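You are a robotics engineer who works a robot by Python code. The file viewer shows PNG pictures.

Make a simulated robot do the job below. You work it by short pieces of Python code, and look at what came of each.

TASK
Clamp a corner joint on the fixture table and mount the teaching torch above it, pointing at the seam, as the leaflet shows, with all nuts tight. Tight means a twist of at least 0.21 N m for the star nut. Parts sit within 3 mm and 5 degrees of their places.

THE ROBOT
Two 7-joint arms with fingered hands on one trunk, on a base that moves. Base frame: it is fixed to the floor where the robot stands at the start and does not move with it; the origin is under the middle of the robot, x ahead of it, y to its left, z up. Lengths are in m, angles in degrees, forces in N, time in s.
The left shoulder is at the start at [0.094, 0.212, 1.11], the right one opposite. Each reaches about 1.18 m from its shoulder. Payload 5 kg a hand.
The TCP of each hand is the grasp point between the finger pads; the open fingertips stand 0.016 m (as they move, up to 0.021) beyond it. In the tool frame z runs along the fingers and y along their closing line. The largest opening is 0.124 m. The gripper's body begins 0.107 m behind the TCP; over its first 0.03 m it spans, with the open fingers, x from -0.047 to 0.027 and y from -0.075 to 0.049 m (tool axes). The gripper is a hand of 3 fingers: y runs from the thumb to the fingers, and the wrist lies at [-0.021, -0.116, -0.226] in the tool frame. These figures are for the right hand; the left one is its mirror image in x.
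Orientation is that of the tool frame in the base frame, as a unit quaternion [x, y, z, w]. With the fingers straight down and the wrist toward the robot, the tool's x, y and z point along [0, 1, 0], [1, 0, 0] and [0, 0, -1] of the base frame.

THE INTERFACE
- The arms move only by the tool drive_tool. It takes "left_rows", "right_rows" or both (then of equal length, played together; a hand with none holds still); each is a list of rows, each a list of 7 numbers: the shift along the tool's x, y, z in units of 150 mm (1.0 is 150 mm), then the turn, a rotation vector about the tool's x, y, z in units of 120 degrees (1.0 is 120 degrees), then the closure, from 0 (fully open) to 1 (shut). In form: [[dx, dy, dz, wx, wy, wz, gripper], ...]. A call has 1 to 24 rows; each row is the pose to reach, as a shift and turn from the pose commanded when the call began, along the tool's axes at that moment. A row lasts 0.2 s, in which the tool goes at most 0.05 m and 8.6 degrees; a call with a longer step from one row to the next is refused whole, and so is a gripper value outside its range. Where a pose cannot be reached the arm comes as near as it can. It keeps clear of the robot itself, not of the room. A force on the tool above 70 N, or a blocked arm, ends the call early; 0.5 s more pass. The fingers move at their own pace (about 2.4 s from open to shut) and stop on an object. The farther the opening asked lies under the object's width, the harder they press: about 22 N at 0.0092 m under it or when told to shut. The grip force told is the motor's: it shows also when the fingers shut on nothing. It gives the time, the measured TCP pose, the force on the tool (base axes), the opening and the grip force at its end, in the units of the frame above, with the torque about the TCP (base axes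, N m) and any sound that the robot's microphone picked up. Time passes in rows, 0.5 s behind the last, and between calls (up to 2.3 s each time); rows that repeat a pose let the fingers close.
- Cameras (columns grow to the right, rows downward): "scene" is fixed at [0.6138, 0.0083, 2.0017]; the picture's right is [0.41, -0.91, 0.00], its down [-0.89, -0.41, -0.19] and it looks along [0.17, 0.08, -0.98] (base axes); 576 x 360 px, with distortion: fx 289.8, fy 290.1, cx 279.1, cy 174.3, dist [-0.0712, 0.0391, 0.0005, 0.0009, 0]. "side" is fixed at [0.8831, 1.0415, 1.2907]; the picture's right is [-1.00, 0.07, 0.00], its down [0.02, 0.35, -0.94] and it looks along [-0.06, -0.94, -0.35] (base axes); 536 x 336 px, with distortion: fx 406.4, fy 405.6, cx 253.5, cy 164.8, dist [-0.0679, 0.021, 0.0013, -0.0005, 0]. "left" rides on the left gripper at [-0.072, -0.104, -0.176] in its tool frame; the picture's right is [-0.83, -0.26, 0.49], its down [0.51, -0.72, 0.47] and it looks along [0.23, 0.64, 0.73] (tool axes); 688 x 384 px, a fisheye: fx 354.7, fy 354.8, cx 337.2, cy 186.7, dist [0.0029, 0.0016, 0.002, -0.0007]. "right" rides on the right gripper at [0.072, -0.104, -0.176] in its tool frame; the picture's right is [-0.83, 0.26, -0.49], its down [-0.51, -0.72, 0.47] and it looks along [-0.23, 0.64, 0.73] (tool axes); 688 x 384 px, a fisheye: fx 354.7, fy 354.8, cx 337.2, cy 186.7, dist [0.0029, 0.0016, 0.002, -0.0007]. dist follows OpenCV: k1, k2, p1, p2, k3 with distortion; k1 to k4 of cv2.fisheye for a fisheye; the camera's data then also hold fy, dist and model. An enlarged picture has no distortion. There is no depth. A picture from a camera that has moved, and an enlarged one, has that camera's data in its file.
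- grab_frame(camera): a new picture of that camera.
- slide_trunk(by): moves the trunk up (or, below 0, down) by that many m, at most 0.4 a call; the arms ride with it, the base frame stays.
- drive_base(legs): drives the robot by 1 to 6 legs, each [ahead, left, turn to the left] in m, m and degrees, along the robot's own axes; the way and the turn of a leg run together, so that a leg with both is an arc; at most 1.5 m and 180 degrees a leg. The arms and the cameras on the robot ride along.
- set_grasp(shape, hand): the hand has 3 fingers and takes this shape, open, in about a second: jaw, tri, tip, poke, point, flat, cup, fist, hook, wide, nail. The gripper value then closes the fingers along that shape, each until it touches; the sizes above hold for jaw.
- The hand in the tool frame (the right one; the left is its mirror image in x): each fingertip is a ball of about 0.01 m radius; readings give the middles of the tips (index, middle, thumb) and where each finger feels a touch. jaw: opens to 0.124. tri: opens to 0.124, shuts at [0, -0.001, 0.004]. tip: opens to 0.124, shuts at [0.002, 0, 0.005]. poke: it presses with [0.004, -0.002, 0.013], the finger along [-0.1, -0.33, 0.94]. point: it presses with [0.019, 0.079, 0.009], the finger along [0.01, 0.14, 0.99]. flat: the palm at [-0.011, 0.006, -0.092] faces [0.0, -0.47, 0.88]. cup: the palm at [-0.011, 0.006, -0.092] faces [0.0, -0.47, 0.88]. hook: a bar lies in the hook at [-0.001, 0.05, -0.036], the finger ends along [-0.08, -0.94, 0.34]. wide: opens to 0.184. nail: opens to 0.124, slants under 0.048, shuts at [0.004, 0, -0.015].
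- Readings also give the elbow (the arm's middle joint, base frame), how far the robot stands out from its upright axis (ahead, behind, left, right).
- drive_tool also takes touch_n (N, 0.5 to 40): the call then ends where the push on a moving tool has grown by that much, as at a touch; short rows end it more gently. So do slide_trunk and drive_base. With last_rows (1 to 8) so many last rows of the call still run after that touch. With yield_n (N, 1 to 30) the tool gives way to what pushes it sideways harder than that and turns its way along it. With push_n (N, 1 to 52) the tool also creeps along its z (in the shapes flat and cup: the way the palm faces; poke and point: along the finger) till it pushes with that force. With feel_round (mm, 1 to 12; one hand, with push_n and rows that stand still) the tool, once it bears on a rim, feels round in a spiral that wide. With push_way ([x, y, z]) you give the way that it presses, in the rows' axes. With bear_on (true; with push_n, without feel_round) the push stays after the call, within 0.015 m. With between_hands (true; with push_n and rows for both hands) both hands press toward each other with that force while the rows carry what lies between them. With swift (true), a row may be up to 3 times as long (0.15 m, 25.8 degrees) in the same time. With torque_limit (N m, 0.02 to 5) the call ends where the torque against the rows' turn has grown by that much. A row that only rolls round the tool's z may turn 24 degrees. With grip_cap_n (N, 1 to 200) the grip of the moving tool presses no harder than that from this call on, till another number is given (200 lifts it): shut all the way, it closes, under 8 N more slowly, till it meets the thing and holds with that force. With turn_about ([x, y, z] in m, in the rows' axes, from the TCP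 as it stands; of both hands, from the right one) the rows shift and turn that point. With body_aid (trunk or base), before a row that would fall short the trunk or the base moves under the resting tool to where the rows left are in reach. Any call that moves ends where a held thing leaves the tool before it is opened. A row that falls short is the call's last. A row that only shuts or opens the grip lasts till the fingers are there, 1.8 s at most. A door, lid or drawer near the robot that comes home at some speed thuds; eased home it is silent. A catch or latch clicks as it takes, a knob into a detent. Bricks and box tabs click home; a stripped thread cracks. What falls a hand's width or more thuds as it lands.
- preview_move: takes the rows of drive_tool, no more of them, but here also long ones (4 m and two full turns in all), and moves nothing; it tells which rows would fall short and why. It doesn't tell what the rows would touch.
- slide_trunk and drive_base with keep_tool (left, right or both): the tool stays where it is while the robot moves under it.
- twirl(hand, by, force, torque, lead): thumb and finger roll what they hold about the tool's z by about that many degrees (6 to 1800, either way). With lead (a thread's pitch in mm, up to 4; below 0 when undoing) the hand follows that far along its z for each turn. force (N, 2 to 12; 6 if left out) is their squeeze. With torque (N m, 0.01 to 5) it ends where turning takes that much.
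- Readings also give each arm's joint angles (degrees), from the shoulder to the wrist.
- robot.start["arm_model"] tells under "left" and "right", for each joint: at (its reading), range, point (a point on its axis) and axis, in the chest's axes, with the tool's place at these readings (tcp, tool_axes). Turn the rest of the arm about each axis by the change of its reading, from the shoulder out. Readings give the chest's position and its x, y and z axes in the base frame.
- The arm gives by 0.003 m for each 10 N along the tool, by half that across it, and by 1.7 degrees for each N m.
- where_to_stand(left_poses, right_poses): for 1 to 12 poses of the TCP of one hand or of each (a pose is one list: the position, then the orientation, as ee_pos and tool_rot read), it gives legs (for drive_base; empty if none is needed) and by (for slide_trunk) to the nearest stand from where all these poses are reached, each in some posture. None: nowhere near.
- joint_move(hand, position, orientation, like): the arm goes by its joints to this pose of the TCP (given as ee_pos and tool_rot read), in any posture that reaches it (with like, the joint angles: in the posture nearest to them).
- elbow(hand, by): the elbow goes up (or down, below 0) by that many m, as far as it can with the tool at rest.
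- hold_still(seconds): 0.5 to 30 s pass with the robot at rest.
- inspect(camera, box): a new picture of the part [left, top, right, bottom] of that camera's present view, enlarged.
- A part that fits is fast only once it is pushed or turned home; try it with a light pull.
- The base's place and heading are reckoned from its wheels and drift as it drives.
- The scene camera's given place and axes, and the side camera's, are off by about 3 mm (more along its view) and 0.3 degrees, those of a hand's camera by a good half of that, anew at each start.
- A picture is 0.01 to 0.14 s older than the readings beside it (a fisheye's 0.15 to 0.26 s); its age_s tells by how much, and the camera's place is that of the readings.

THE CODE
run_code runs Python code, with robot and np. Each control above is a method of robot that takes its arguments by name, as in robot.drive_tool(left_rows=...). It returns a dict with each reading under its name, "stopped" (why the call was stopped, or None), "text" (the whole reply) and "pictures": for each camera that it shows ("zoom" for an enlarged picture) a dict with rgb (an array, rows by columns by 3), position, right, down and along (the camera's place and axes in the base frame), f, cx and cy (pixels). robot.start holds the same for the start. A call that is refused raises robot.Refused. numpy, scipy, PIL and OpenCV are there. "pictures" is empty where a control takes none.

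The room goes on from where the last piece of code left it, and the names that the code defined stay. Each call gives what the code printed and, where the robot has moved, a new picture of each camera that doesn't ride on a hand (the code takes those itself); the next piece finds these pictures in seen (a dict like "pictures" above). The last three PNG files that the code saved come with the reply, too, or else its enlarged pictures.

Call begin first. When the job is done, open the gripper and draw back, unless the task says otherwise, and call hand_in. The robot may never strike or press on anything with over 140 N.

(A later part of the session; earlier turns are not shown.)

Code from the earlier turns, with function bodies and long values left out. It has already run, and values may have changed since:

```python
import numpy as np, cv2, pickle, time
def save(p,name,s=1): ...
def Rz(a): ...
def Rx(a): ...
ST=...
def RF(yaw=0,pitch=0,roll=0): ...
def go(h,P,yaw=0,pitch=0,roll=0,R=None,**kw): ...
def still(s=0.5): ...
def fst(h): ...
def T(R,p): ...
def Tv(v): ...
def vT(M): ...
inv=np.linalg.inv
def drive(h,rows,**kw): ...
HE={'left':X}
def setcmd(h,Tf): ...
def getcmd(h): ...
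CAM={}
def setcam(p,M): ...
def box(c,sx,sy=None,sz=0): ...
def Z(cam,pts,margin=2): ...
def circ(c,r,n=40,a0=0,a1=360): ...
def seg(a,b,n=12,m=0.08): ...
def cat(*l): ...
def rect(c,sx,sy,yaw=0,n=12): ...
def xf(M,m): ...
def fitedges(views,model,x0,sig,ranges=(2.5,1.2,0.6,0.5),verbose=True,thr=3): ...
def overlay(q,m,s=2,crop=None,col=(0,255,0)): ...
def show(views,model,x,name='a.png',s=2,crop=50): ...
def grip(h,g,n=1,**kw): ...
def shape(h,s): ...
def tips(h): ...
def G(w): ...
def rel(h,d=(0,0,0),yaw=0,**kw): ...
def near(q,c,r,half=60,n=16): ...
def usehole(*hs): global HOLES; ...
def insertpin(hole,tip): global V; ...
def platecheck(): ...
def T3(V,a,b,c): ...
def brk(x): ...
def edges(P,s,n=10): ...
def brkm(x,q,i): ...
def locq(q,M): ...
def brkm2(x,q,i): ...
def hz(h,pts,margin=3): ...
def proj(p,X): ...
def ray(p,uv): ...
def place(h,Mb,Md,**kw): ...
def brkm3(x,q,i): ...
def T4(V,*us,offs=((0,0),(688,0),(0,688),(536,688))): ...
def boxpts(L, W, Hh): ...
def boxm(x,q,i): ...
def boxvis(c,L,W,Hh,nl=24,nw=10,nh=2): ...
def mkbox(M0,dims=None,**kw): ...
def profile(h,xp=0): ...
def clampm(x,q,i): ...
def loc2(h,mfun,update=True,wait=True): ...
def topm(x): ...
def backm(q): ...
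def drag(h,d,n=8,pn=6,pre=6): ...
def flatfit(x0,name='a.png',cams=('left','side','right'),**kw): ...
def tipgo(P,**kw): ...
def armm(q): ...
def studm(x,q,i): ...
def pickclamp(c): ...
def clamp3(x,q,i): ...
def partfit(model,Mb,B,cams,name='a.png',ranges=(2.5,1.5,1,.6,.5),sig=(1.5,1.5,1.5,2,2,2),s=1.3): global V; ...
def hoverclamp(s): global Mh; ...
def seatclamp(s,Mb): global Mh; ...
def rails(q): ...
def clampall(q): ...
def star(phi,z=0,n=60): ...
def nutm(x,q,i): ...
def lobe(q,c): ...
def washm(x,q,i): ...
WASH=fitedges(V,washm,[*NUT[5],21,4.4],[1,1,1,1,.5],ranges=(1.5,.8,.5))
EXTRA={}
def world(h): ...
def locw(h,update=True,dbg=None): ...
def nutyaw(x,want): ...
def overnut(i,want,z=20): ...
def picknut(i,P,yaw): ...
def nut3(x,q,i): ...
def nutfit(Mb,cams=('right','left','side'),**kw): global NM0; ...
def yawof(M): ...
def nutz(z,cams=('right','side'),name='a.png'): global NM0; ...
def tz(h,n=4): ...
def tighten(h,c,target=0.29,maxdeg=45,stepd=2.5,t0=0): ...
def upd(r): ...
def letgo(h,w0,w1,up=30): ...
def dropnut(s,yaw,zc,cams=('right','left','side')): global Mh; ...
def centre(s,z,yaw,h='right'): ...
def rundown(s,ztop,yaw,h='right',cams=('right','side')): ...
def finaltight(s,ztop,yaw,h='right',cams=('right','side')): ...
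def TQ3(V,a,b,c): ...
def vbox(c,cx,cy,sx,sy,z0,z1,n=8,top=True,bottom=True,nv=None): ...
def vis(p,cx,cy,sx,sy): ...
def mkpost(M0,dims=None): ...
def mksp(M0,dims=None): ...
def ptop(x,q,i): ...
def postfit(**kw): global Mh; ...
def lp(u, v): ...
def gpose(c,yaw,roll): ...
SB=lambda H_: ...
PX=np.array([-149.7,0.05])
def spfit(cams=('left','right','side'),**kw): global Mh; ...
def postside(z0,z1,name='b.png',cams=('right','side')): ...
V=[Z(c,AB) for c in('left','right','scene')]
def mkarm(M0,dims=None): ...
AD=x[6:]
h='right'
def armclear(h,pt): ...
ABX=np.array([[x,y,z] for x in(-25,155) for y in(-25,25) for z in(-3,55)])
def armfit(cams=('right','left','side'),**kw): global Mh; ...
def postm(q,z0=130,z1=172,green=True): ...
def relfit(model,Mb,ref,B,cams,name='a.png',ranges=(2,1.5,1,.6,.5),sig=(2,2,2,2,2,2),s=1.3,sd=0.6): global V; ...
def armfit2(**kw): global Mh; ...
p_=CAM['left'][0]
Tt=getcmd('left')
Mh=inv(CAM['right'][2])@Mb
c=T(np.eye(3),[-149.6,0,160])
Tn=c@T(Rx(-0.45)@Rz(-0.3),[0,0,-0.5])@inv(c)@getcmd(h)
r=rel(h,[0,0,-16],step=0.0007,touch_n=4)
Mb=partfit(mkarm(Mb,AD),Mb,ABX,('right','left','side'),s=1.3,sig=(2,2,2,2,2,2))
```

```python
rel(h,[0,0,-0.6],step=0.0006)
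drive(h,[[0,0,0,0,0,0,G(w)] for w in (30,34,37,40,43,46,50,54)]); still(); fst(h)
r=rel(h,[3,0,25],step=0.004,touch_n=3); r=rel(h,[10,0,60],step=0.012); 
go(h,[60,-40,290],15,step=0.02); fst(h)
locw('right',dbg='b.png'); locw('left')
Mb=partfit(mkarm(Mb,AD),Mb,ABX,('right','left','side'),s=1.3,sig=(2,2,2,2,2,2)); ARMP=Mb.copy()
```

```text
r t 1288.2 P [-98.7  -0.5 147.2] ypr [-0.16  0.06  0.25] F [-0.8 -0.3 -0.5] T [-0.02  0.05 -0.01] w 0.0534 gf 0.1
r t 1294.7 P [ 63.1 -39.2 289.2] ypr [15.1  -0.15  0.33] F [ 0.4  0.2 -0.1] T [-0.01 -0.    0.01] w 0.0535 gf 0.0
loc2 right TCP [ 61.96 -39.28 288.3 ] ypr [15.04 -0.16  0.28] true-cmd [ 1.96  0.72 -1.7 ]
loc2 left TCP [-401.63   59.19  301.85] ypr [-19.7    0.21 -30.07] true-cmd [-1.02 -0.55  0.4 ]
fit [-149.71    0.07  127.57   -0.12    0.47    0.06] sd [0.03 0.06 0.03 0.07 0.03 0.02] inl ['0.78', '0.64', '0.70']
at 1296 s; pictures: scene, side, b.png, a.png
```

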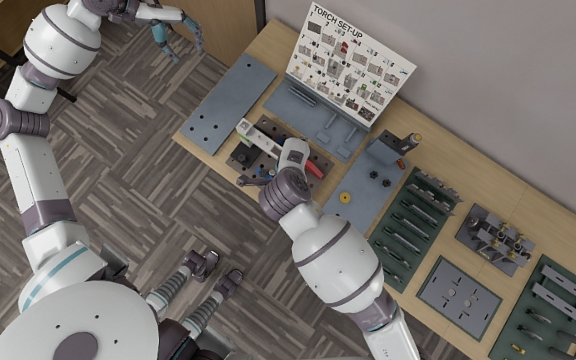

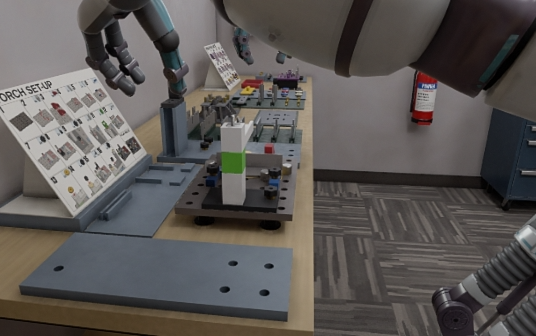

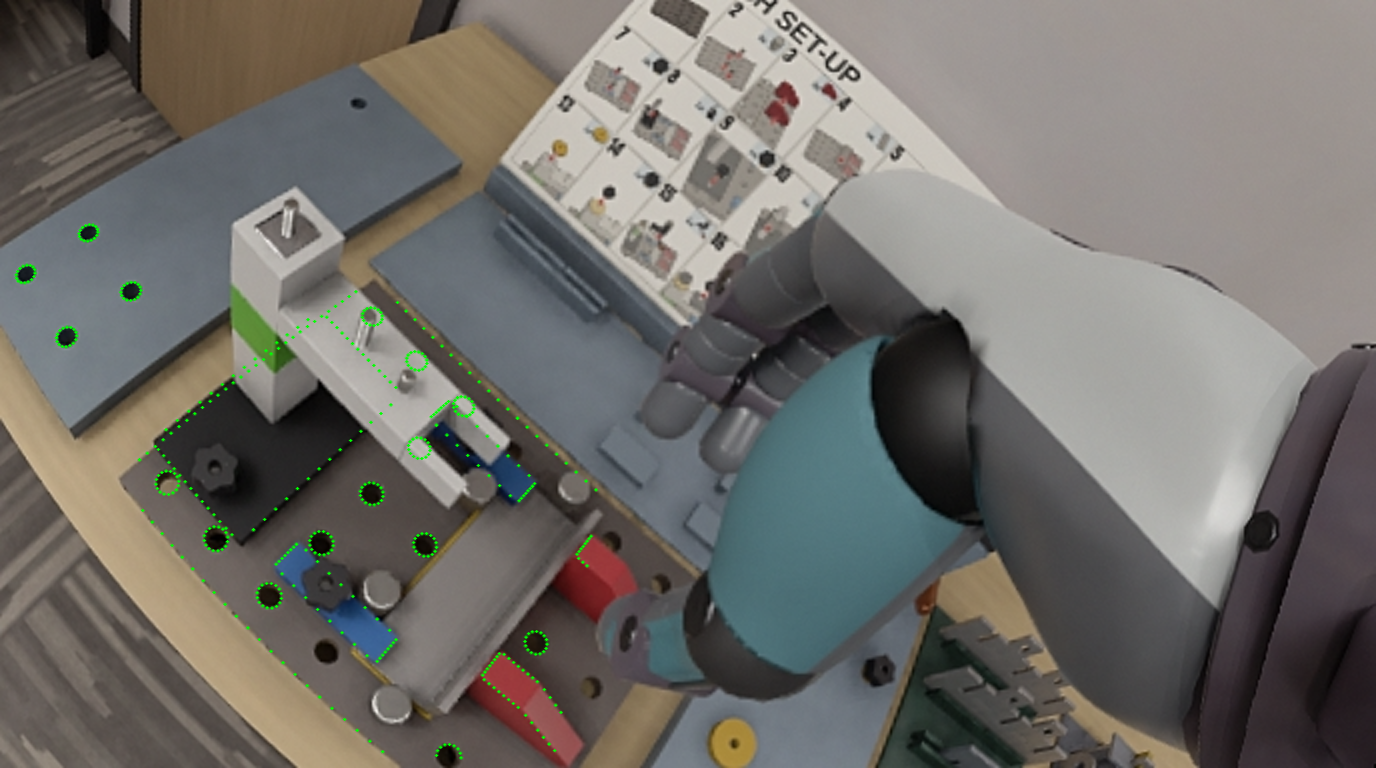

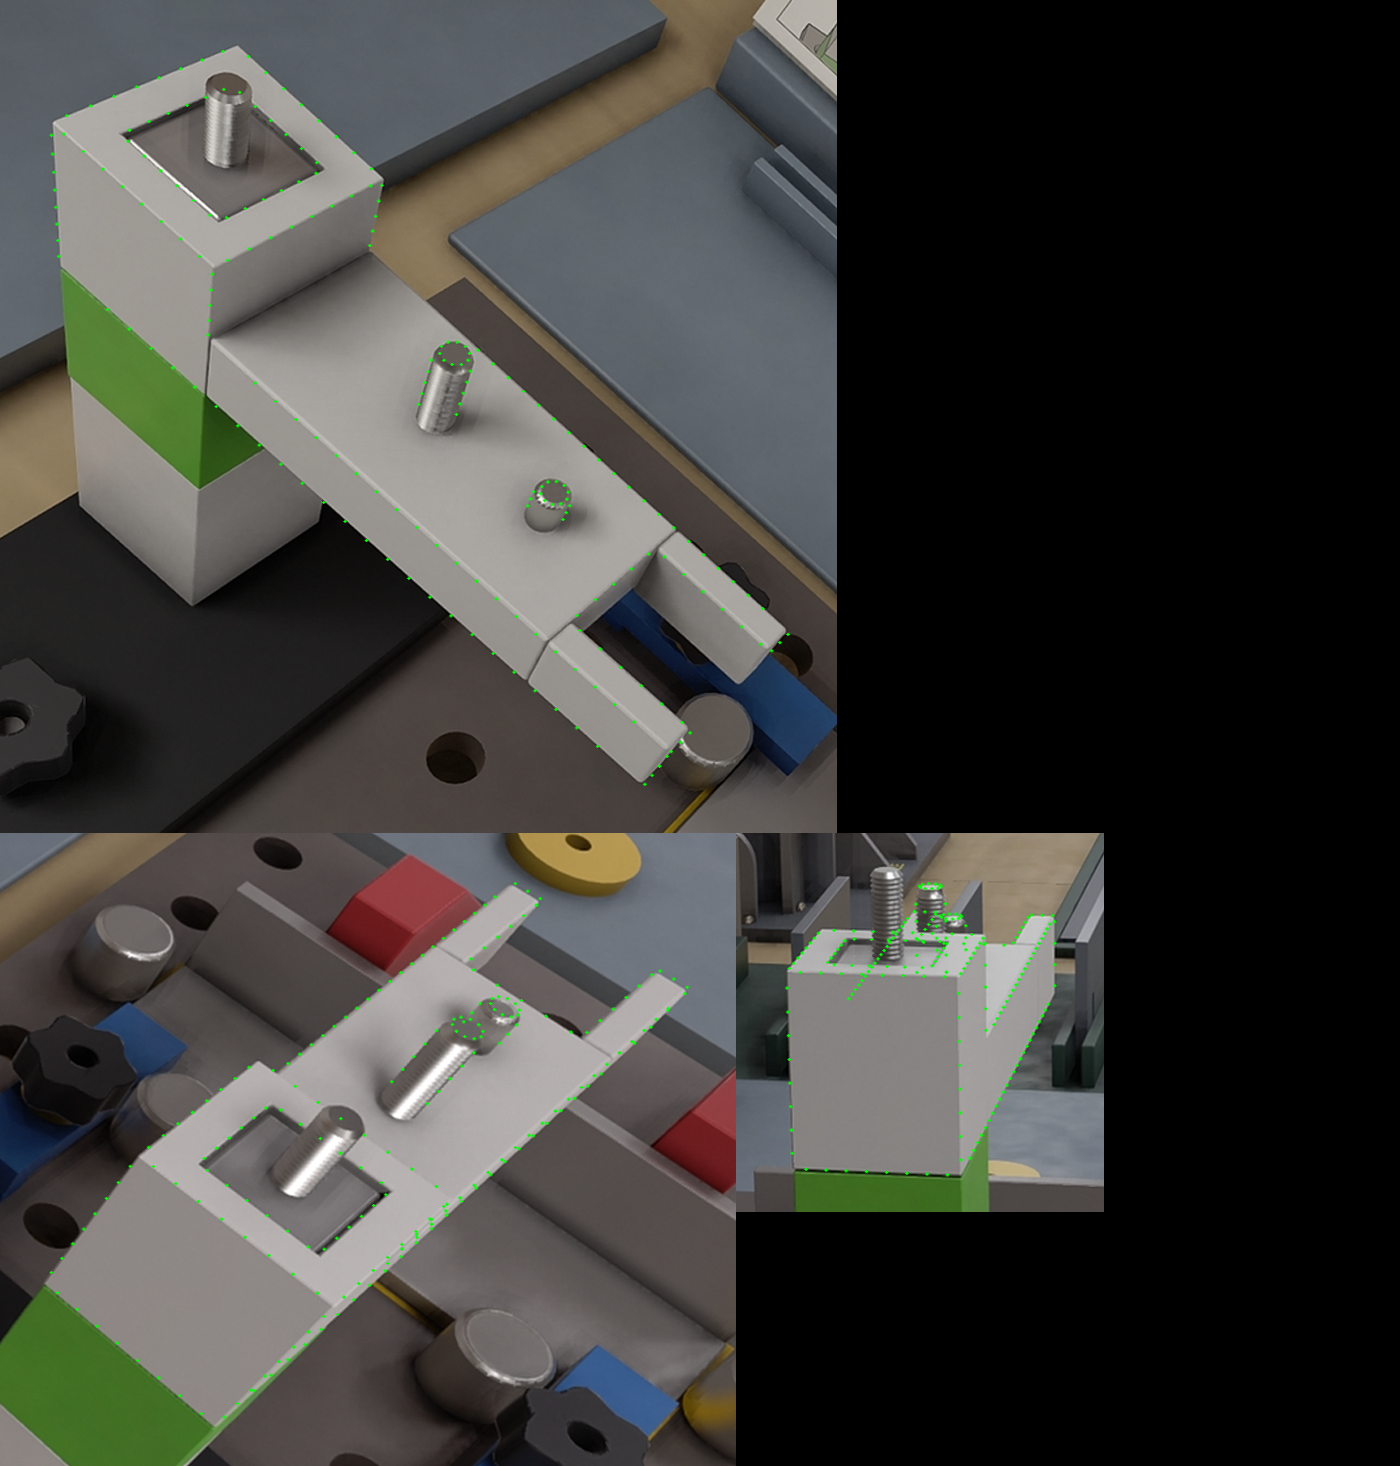

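```python
usehole((-50,50),(-150,100),(-100,100),(-50,100))
EXTRA['arm']=xf(ARMP,cat(rect([0,0,AD[1]],41.75,41.75,0,8),seg([30,-20.9,22.8],[150,-20.9,22.8],16),seg([50,20.9,22.8],[150,20.9,22.8],14)))
print(WASH)
h='right'; go(h,[WASH[0],WASH[1],130],15,step=0.025); shape(h,'nail')
for w in (60,52,46,42,38):
    grip(h,G(w),2); still(); print(w,ST['right_grip_width'],tips(h))
grip(h,G(52),2); locw(h,dbg='b.png')
```

```text
[283.9528  44.0959 -28.3141  20.9368   4.3908]
60 0.0604 [[1.6, 38.9, -5.3], [-13.5, -4.4, -56.5], [0.4, -39.8, -5.7]]
52 0.052 [[2.4, 35.3, -11.3], [-13.6, -3.8, -57.1], [2.2, -35.8, -13.0]]
46 0.0451 [[3.0, 32.9, -14.4], [-12.8, -4.6, -57.6], [2.7, -34.0, -15.9]]
42 0.0413 [[3.2, 30.3, -14.9], [-13.0, -4.1, -55.9], [3.4, -31.9, -15.5]]
38 0.0377 [[3.3, 29.1, -14.7], [-12.8, -3.7, -55.6], [3.0, -29.9, -15.8]]
loc2 right TCP [283.09  44.7  129.45] ypr [15.03 -0.35  0.29] true-cmd [-0.86  0.61 -0.55]
at 1310 s; pictures: scene, side, b.png
```

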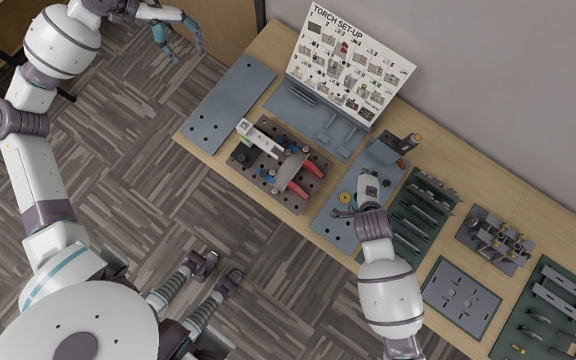

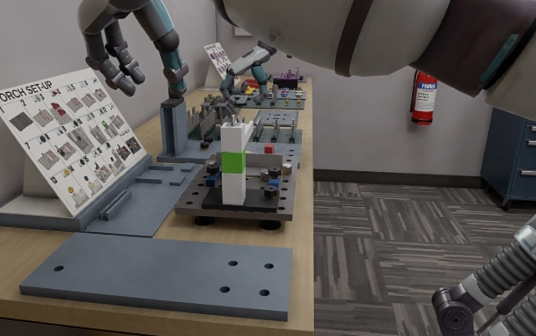

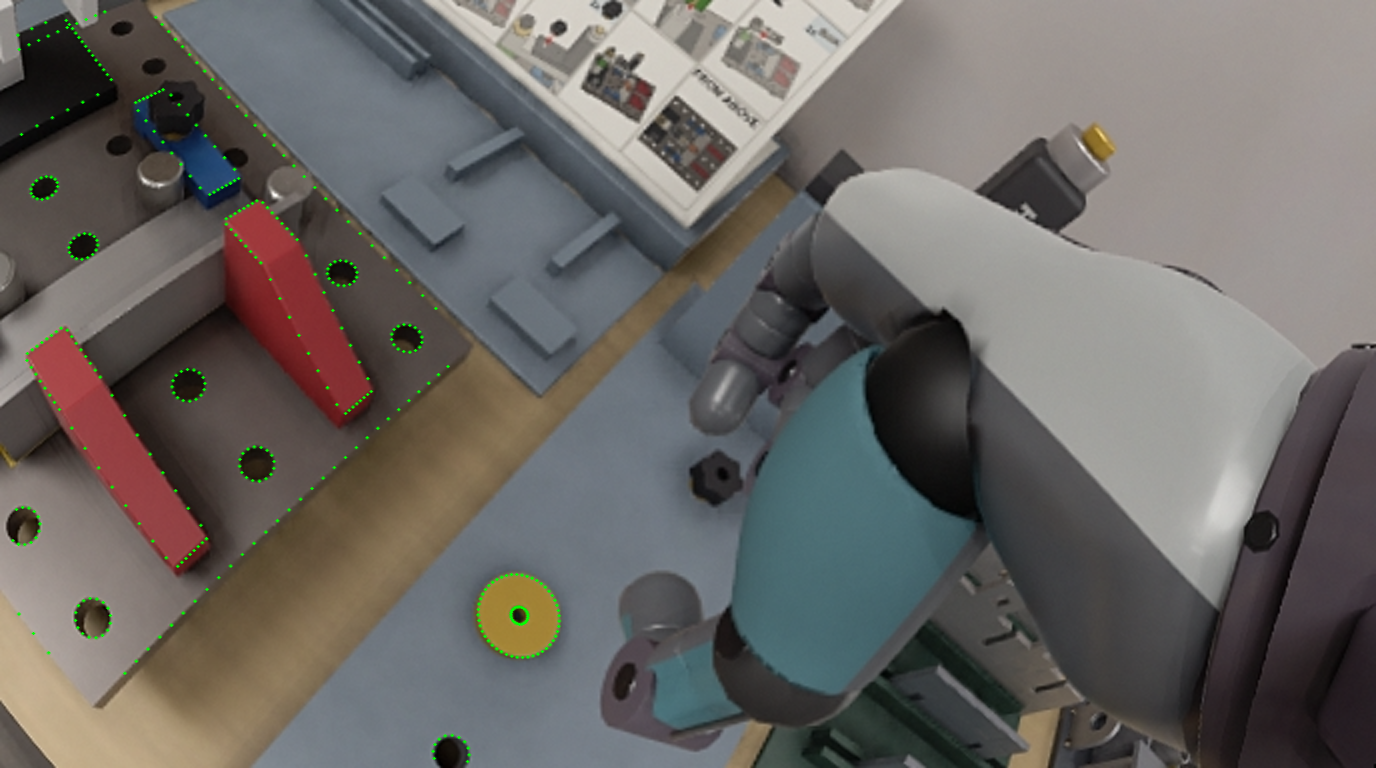

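```python
go(h,[WASH[0],WASH[1],10],0,step=0.015); locw(h); grip(h,G(46),2); still(); locw(h); print(tips(h))
Mt=CAM[h][2]
B=xf(Mt,(box([3,0,-15],20,55,25),)*2)[0]
q1=Z('side',B); q2=Z('left',B); q3=Z('right',B)
tp=np.array(tips(h))
def mm(q):
    pts=[]
    for t in (tp[0],tp[2]):
        a=np.linspace(0,2*np.pi,24,endpoint=False); pts+=[np.c_[0*a+t[0],t[1]+10*np.cos(a),t[2]+10*np.sin(a)]]
    pts+=[np.c_[np.full(21,3),np.arange(-50,51,5),np.zeros(21)]]
    P=np.vstack(pts); return xf(Mt,(P,P))
save(overlay(q1,mm(q1),4),'a.png'); save(overlay(q2,mm(q2),2),'b.png'); save(q3,'c.png',1.5)
```

```text
loc2 right TCP [283.54  44.37   9.41] ypr [0.15 0.16 0.02] true-cmd [-0.41  0.28 -0.59]
loc2 right TCP [283.76  44.13   9.  ] ypr [0.16 0.17 0.  ] true-cmd [ 0.22 -0.25 -0.41]
[[3.0, 32.9, -15.1], [-11.3, -3.9, -57.7], [2.8, -34.1, -15.9]]
at 1315 s; pictures: scene, side, b.png, c.png
```

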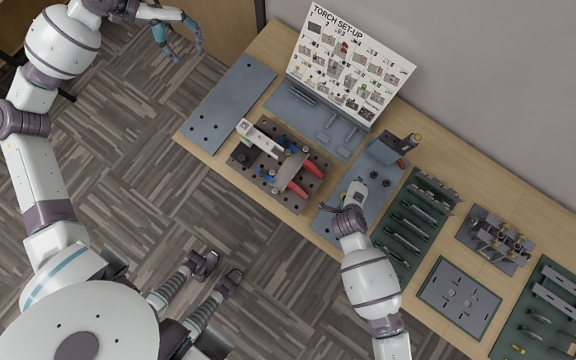

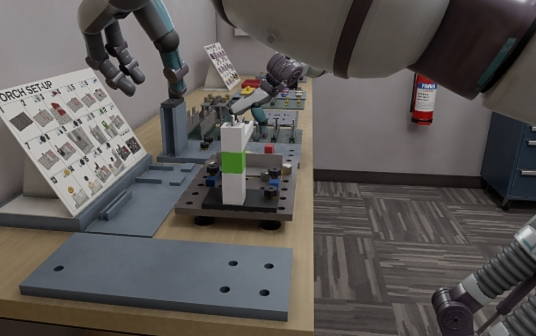

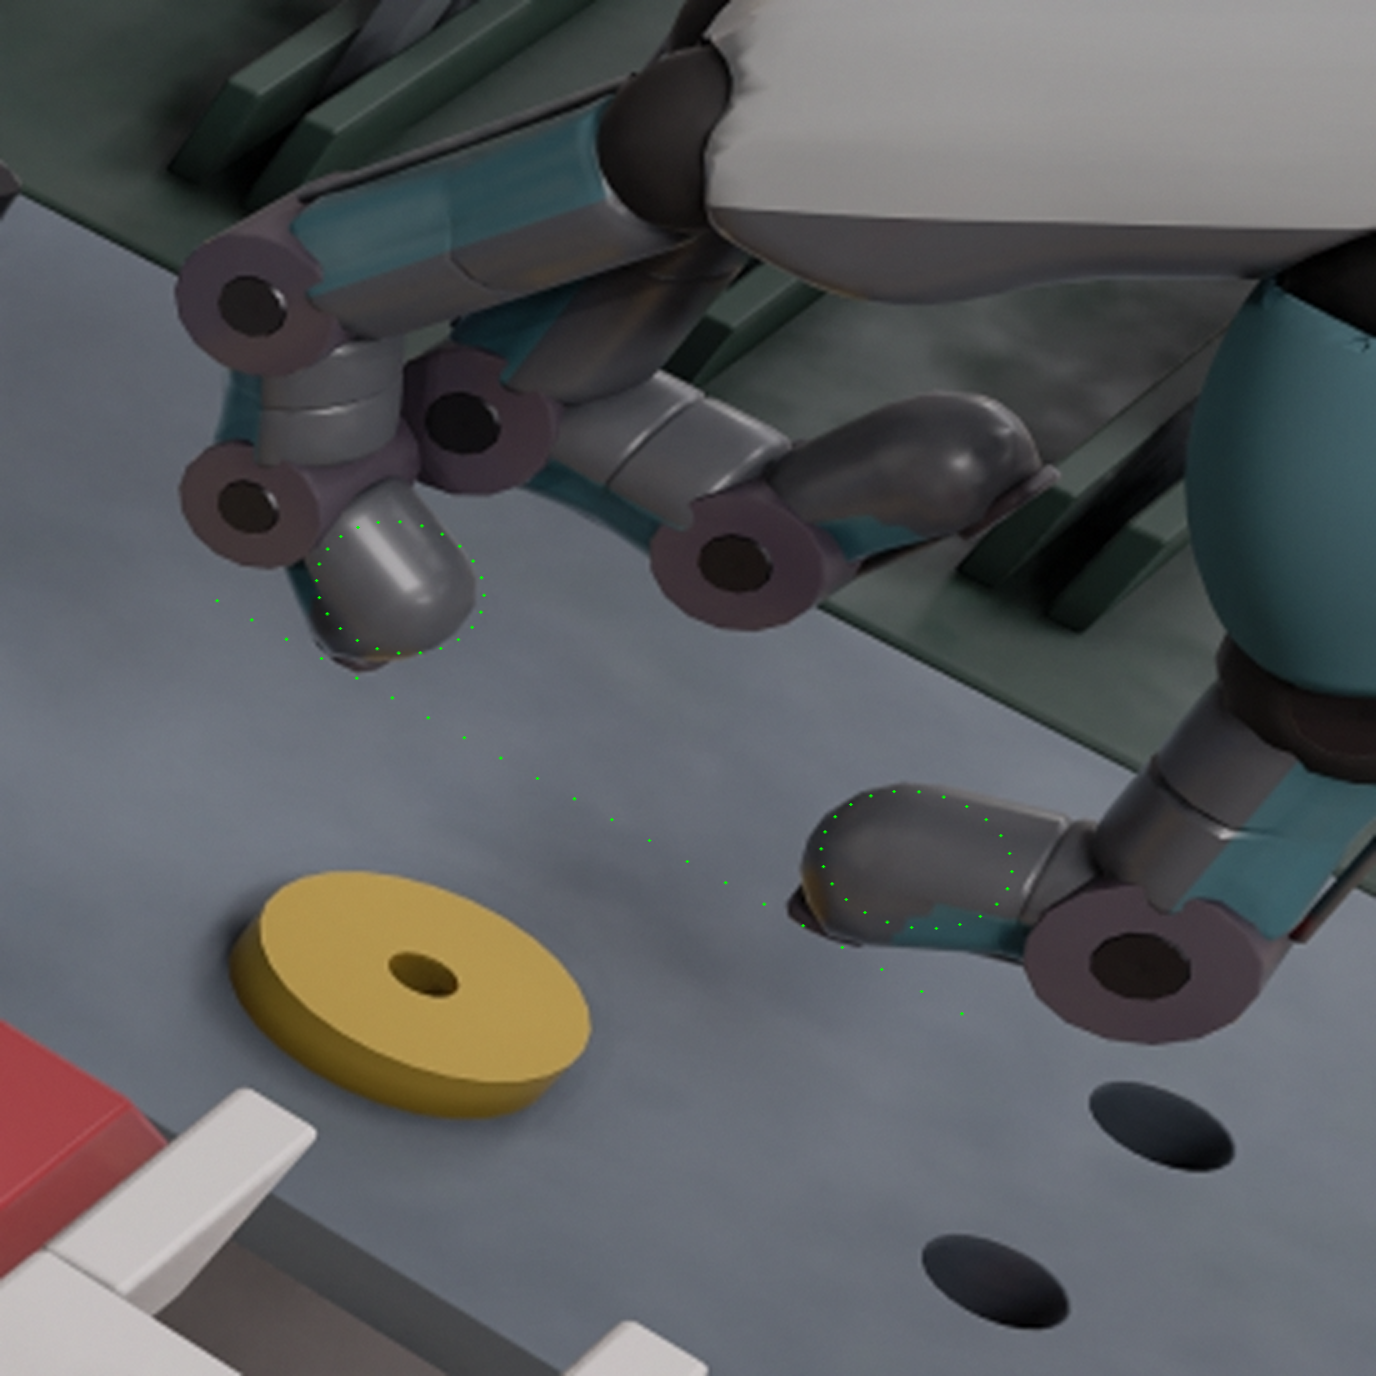

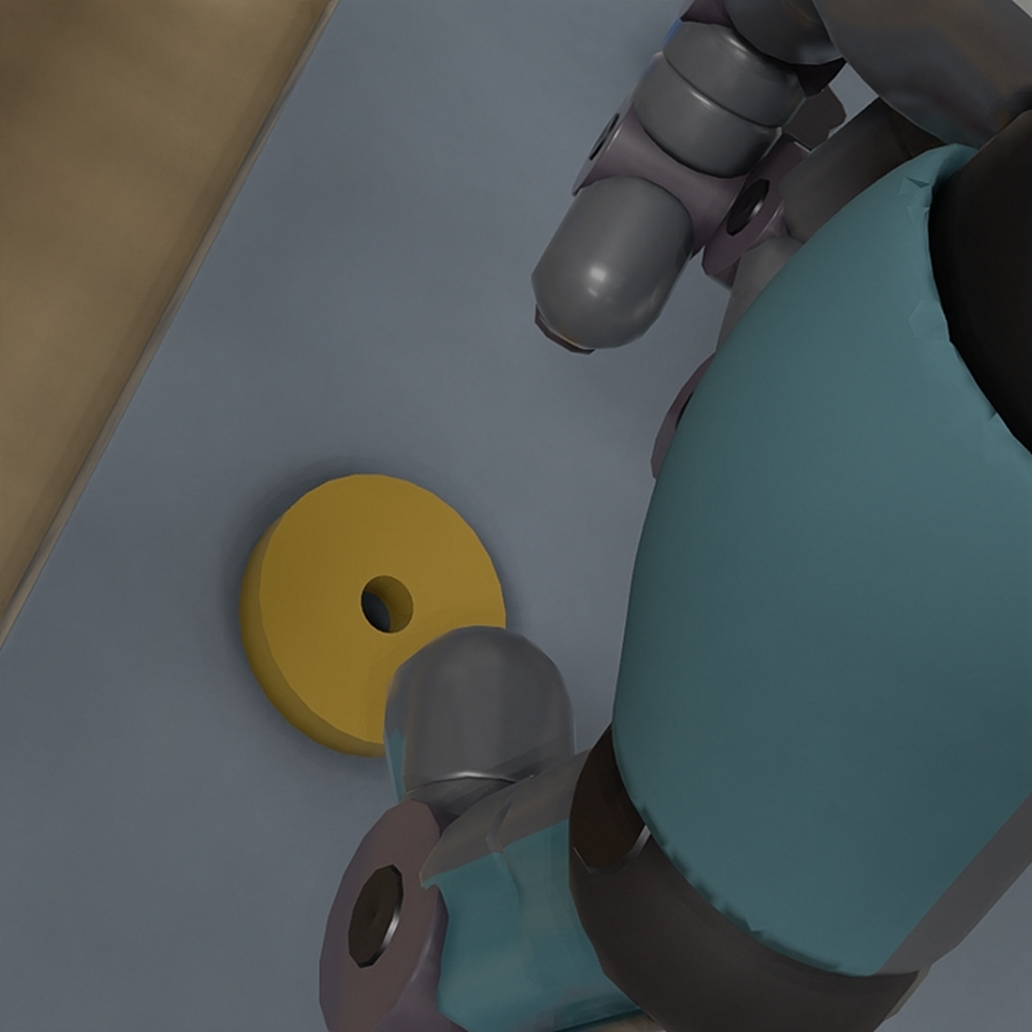

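```python
rel(h,[0,0,25],step=0.008); shape(h,'tri'); grip(h,G(50),2); still(); print(tips(h))
Pw=np.array([WASH[0],WASH[1],0])-RF(0)@np.array([0,0.8,0])
go(h,Pw+[0,0,0],0,step=0.008); locw(h); go(h,Pw+[0,0,-14],0,step=0.003); locw(h,dbg='b.png')
r=go(h,Pw+[0,0,-23],0,step=0.0006,touch_n=3); still(); fst(h); locw(h,update=False); print(tips(h),ST.get('right_touch'))
B=box([WASH[0],WASH[1],-25],25,50,20)
save(Z('left',B),'a.png',2); save(Z('right',B),'c.png',1.5)
```

```text
[[12.3, 34.2, 4.8], [-11.6, 35.0, 5.0], [0.7, -36.3, 3.0]]
loc2 right TCP [284.28  43.98   0.03] ypr [-0.32 -0.24 -0.25] true-cmd [0.33 0.69 0.03]
loc2 right TCP [283.43  43.68 -13.9 ] ypr [0.21 0.18 0.12] true-cmd [-0.52  0.38  0.1 ]
STOP stopped in row 15 (right hand): the force on the tool changed by as much as was asked; the commanded pose now lies on the row's line, as far along as the tool got
r t 1327.8 P [284.5  41.8 -19.7] ypr [0.09 0.4  0.12] F [-0.2 -0.1  0. ] T [0.03 0.01 0.  ] w 0.0504 gf 0.0
loc2 right TCP [284.4   41.99 -19.63] ypr [0.17 0.24 0.13] true-cmd [-0.58 -1.11  0.32]
[[12.3, 34.2, 4.8], [-11.6, 35.0, 5.0], [0.7, -36.3, 3.0]] None
at 1328 s; pictures: scene, side, b.png, a.png, c.png
```

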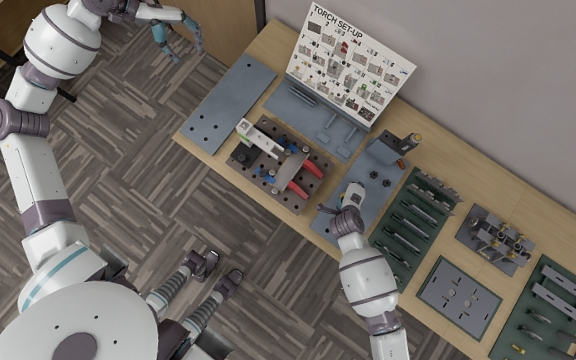

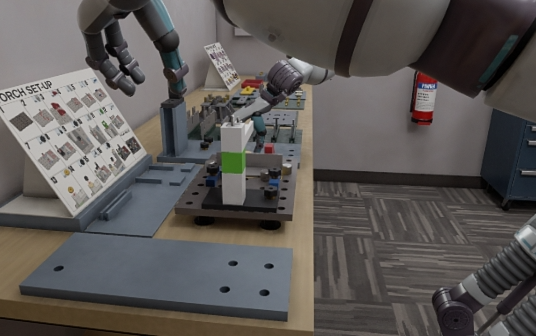

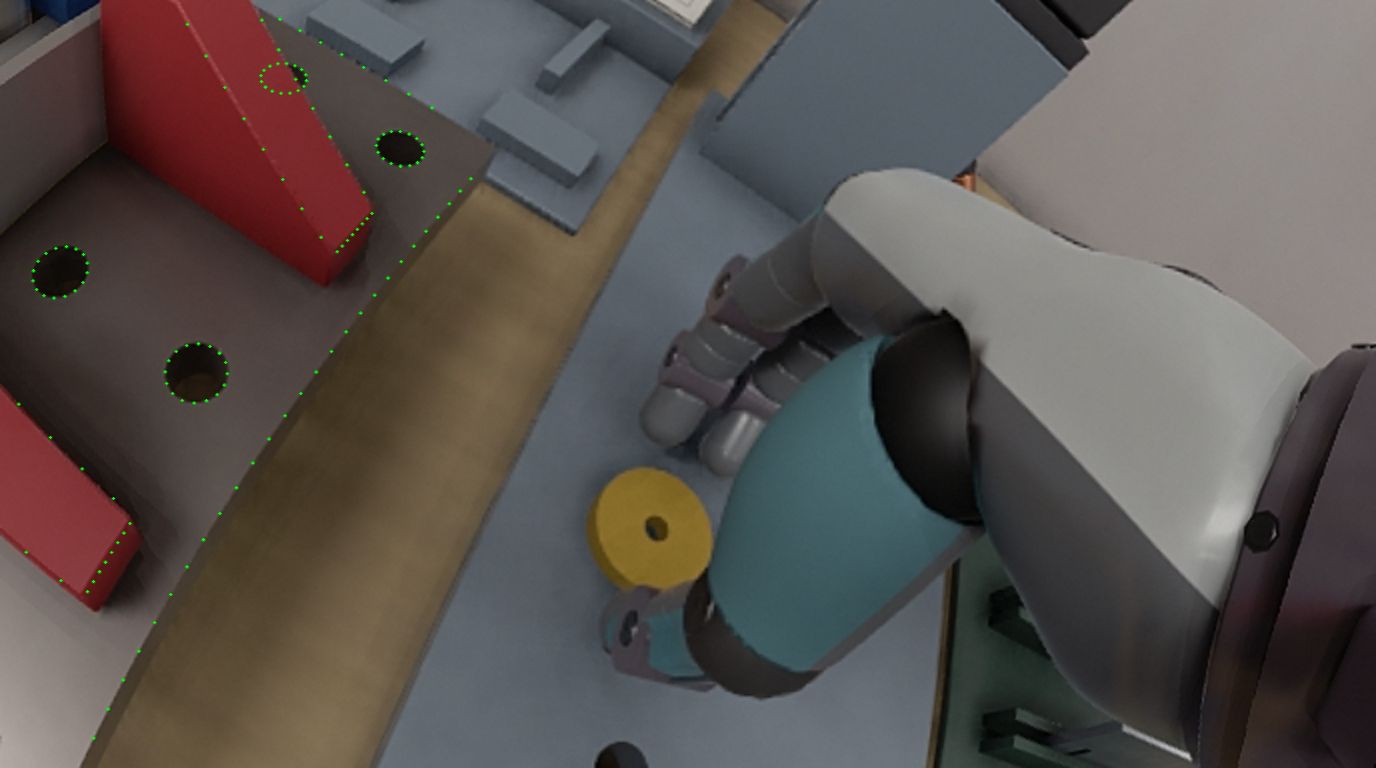

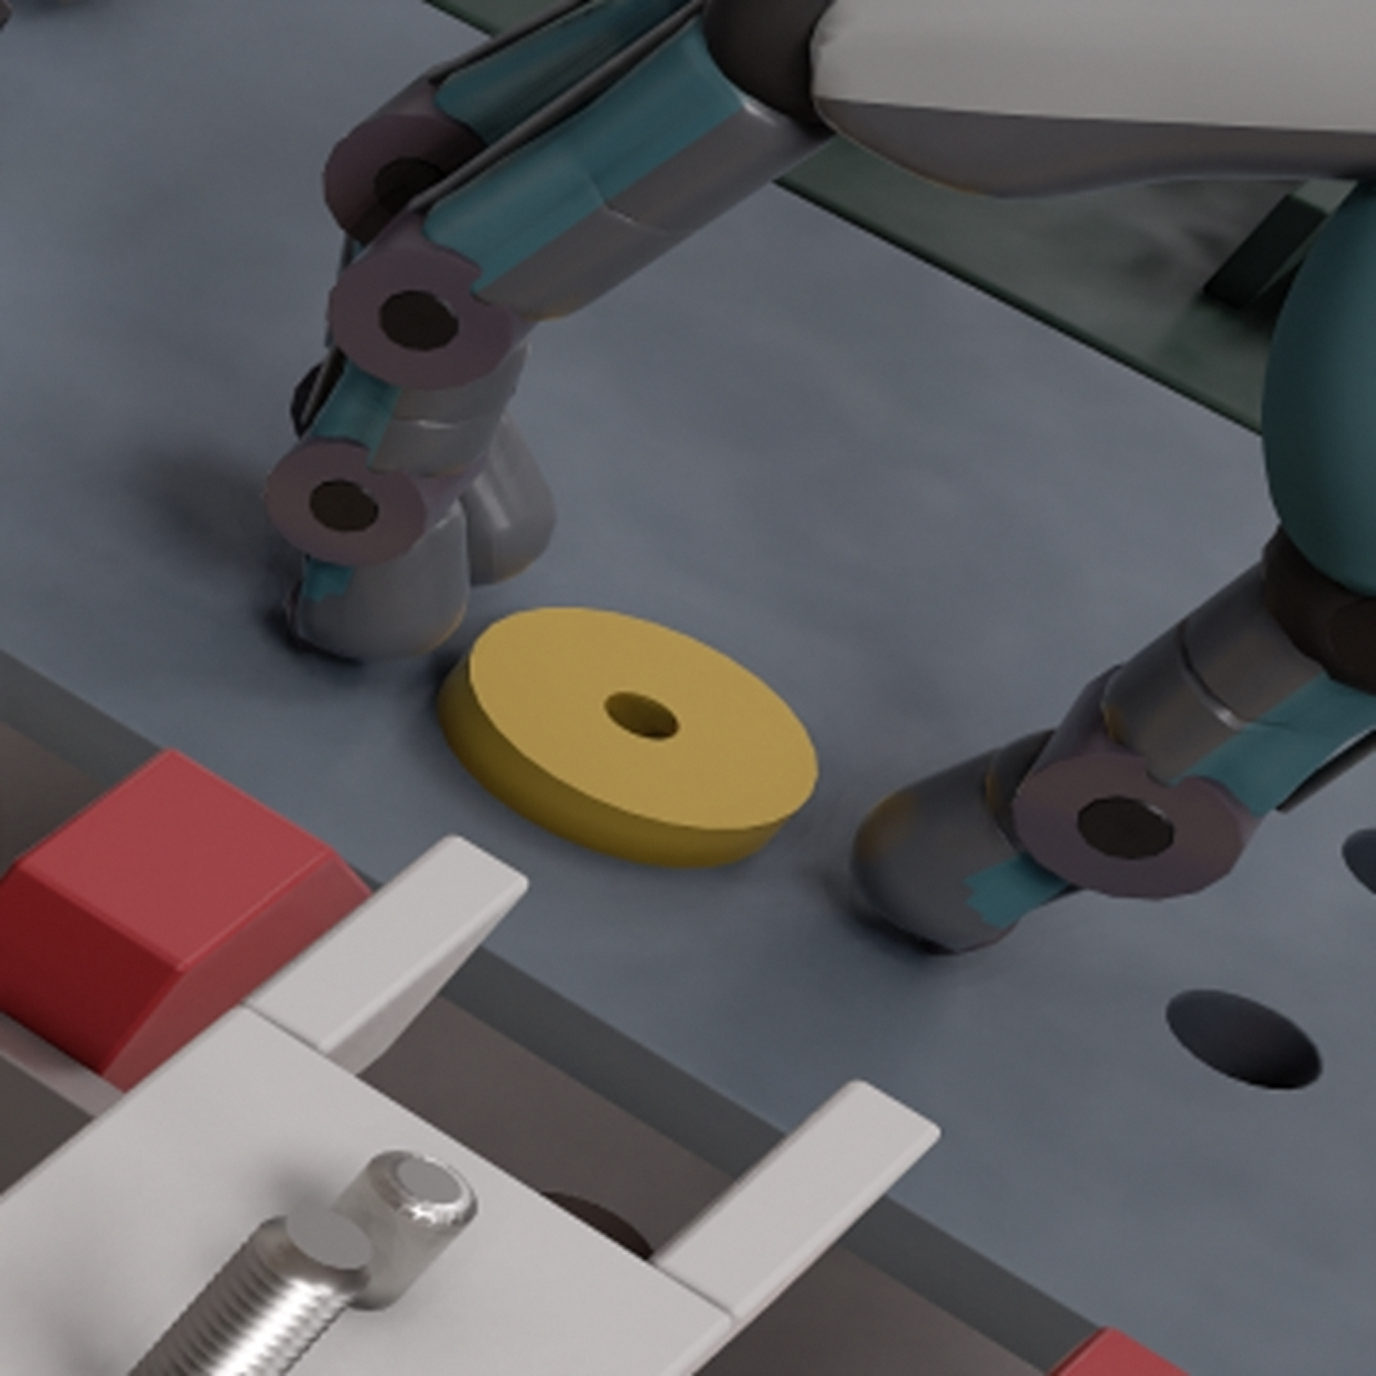

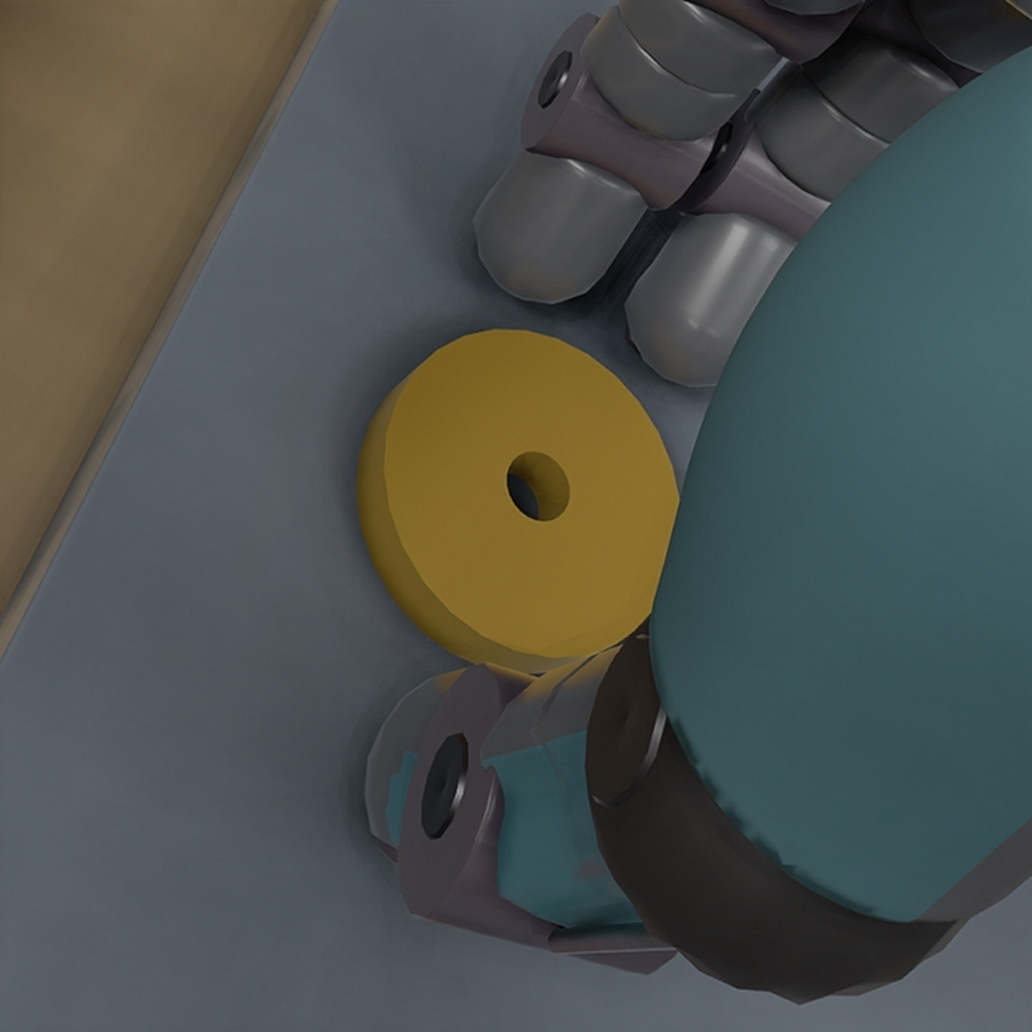

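```python
r=drive(h,[[0,0,0,0,0,0,G(50)]]*2+[[0,0,0,0,0,0,1]]*5,push_n=3,grip_cap_n=7); fst(h); print(tips(h),ST.get('right_touch'))
EXTRA.pop('wash'); locw(h)
def wm(M0):
    def m(x,q,i):
        M=Tv(np.r_[x[:5],0]); ql=locq(q,M0); return xf(M,cat(circ([0,0,0],20.94,48),circ([0,0,0],4.39,20),near(ql,[0,0,-7.8],20.94,60)))
    return m
def washfit(Mb,cams,name='a.png',ranges=(2.5,1.5,1,.6,.5),s=1.3):
    global V
    V=[Z(c,box(Mb[:3,3]-[0,0,4],28,28,14)) for c in cams]; Mb=T(np.eye(3),Mb[:3,3])@Tv(np.r_[0,0,0,-np.degrees(Mb[1,2]),np.degrees(Mb[0,2]),0])
    x=fitedges(V,wm(Mb),vT(Mb)[:5],(1.5,1.5,1.5,3,3),ranges=ranges); show(V,wm(Mb),x,name,s=s); return Tv(np.r_[x,0])
Mw=washfit(T(np.eye(3),WASH[:3]),('right','left')); Mh=inv(CAM[h][2])@Mw
rel(h,[0,0,10],step=0.002); still(2); fst(h); print(tips(h),ST.get('right_touch')); locw(h)
Mw=washfit(CAM[h][2]@Mh,('right','left'),name='b.png'); print(np.round(vT(inv(CAM[h][2])@Mw)[:3],2),np.round(Mh[:3,3],2))
```

```text
r t 1330.8 P [284.2  41.4 -19.7] ypr [0.09 0.56 0.14] F [-0.1 -0.6  2.6] T [-0.    0.02 -0.03] w 0.0335 gf 5.1
[[12.1, 24.9, 5.1], [-12.4, 24.9, 3.6], [0.7, -29.7, 3.2]] [[0.0102, 0.0176, 0.0088], [-0.0106, 0.0183, 0.0076], [-0.0005, -0.0222, 0.0078]]
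loc2 right TCP [283.97  41.69 -19.89] ypr [0.16 0.36 0.23] true-cmd [-0.22  0.27 -0.24]
fit [284.02  41.83 -28.55  -0.12  -0.08] sd [0.04 0.03 0.04 0.14 0.11] inl ['0.70', '0.85']
STOP stopped in row 6 (right hand): the held thing left the tool; the commanded pose is now the measured one
r t 1335.1 P [285.2  42.6 -11.6] ypr [0.09 0.4  0.12] F [ 0.4 -1.3  4.7] T [-0.09  0.    0.05] w 0.0003 gf 3.1
[[11.9, 6.7, 4.9], [-12.6, 7.1, 5.0], [1.1, -10.5, 4.0]] [None, None, [0.0048, -0.0153, 0.0166]]
loc2 right TCP [284.    42.14 -12.31] ypr [0.2  0.2  0.23] true-cmd [ 0.16 -0.02  0.05]
fit [283.7   41.65 -20.03   1.8   -0.01] sd [0.09 0.06 0.09 0.28 0.2 ] inl ['0.30', '0.31']
[ 0.28 -0.52  7.72] [-0.08  0.09  8.66]
at 1336 s; pictures: scene, side, a.png, b.png
```

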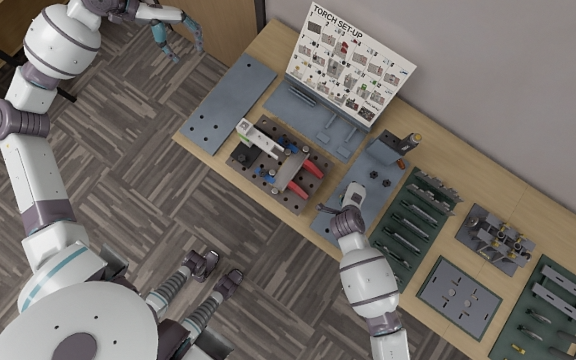

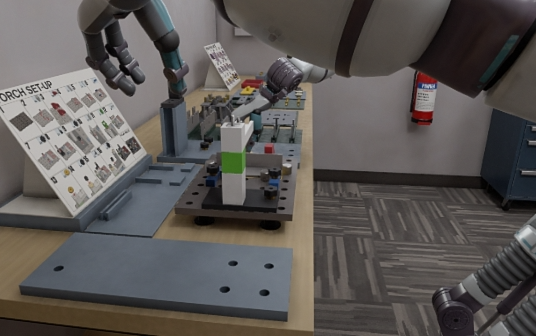

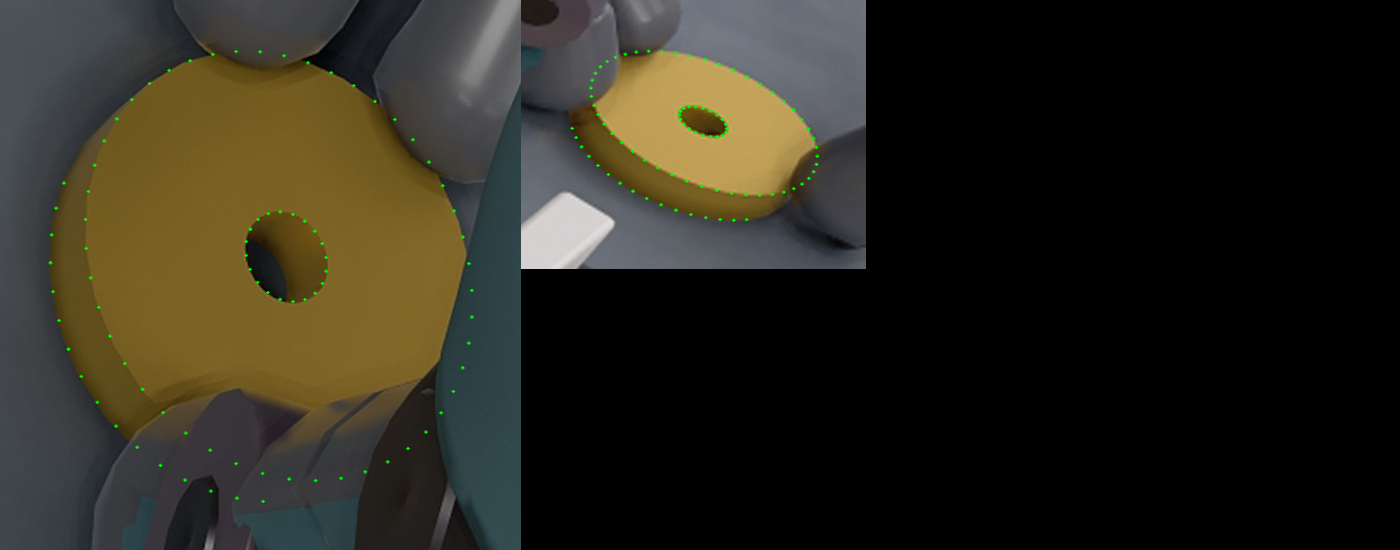

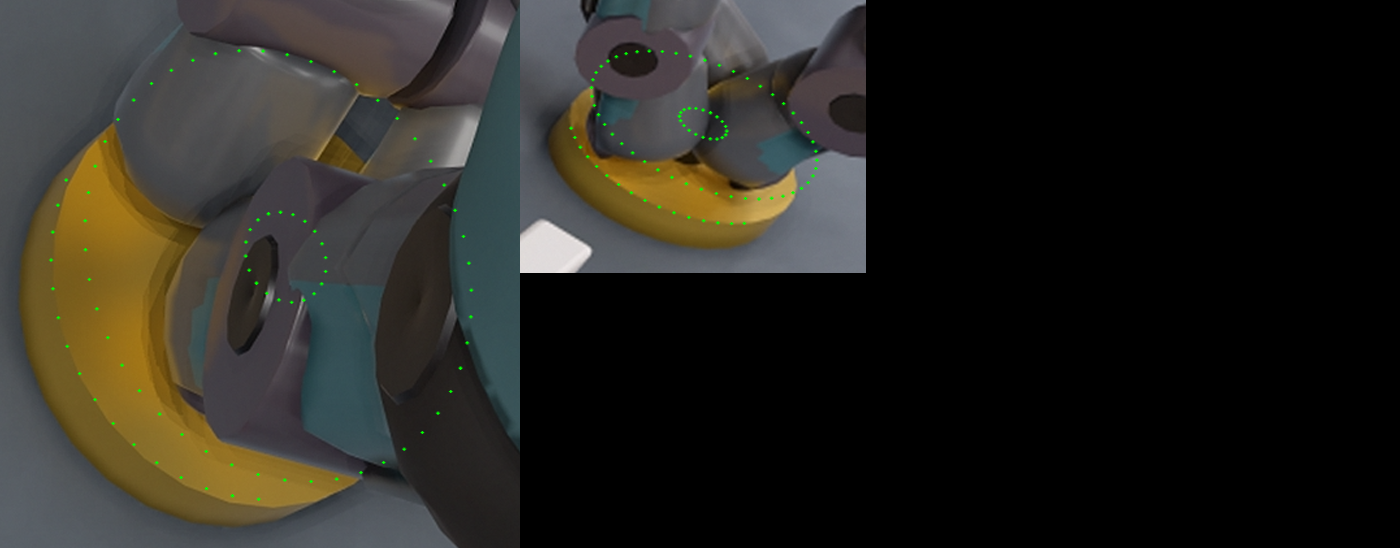

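```python
rel(h,[0,0,25],step=0.004); fst(h)
shape(h,'nail'); grip(h,G(50),2); still(); print(tips(h)); locw(h)
Mw=washfit(T(np.eye(3),[284,42,-28.4]),('right','left'),ranges=(4,2.5,1.5,1,.6,.5))
```

```text
r t 1337.4 P [283.8  42.3  10.3] ypr [0.09 0.4  0.12] F [-0.8 -0.5 -0.4] T [ 0.   -0.01 -0.02] w 0.0003 gf 7.1
[[3.2, 34.2, -12.9], [-12.4, -4.5, -57.9], [1.8, -35.3, -15.0]]
loc2 right TCP [284.84  42.37  11.63] ypr [0.2  0.15 0.03] true-cmd [ 0.84  0.22 -1.07]
fit [284.5   41.49 -28.33   0.3   -0.24] sd [0.04 0.03 0.05 0.21 0.12] inl ['0.87', '0.79']
at 1341 s; pictures: scene, side, a.png
```

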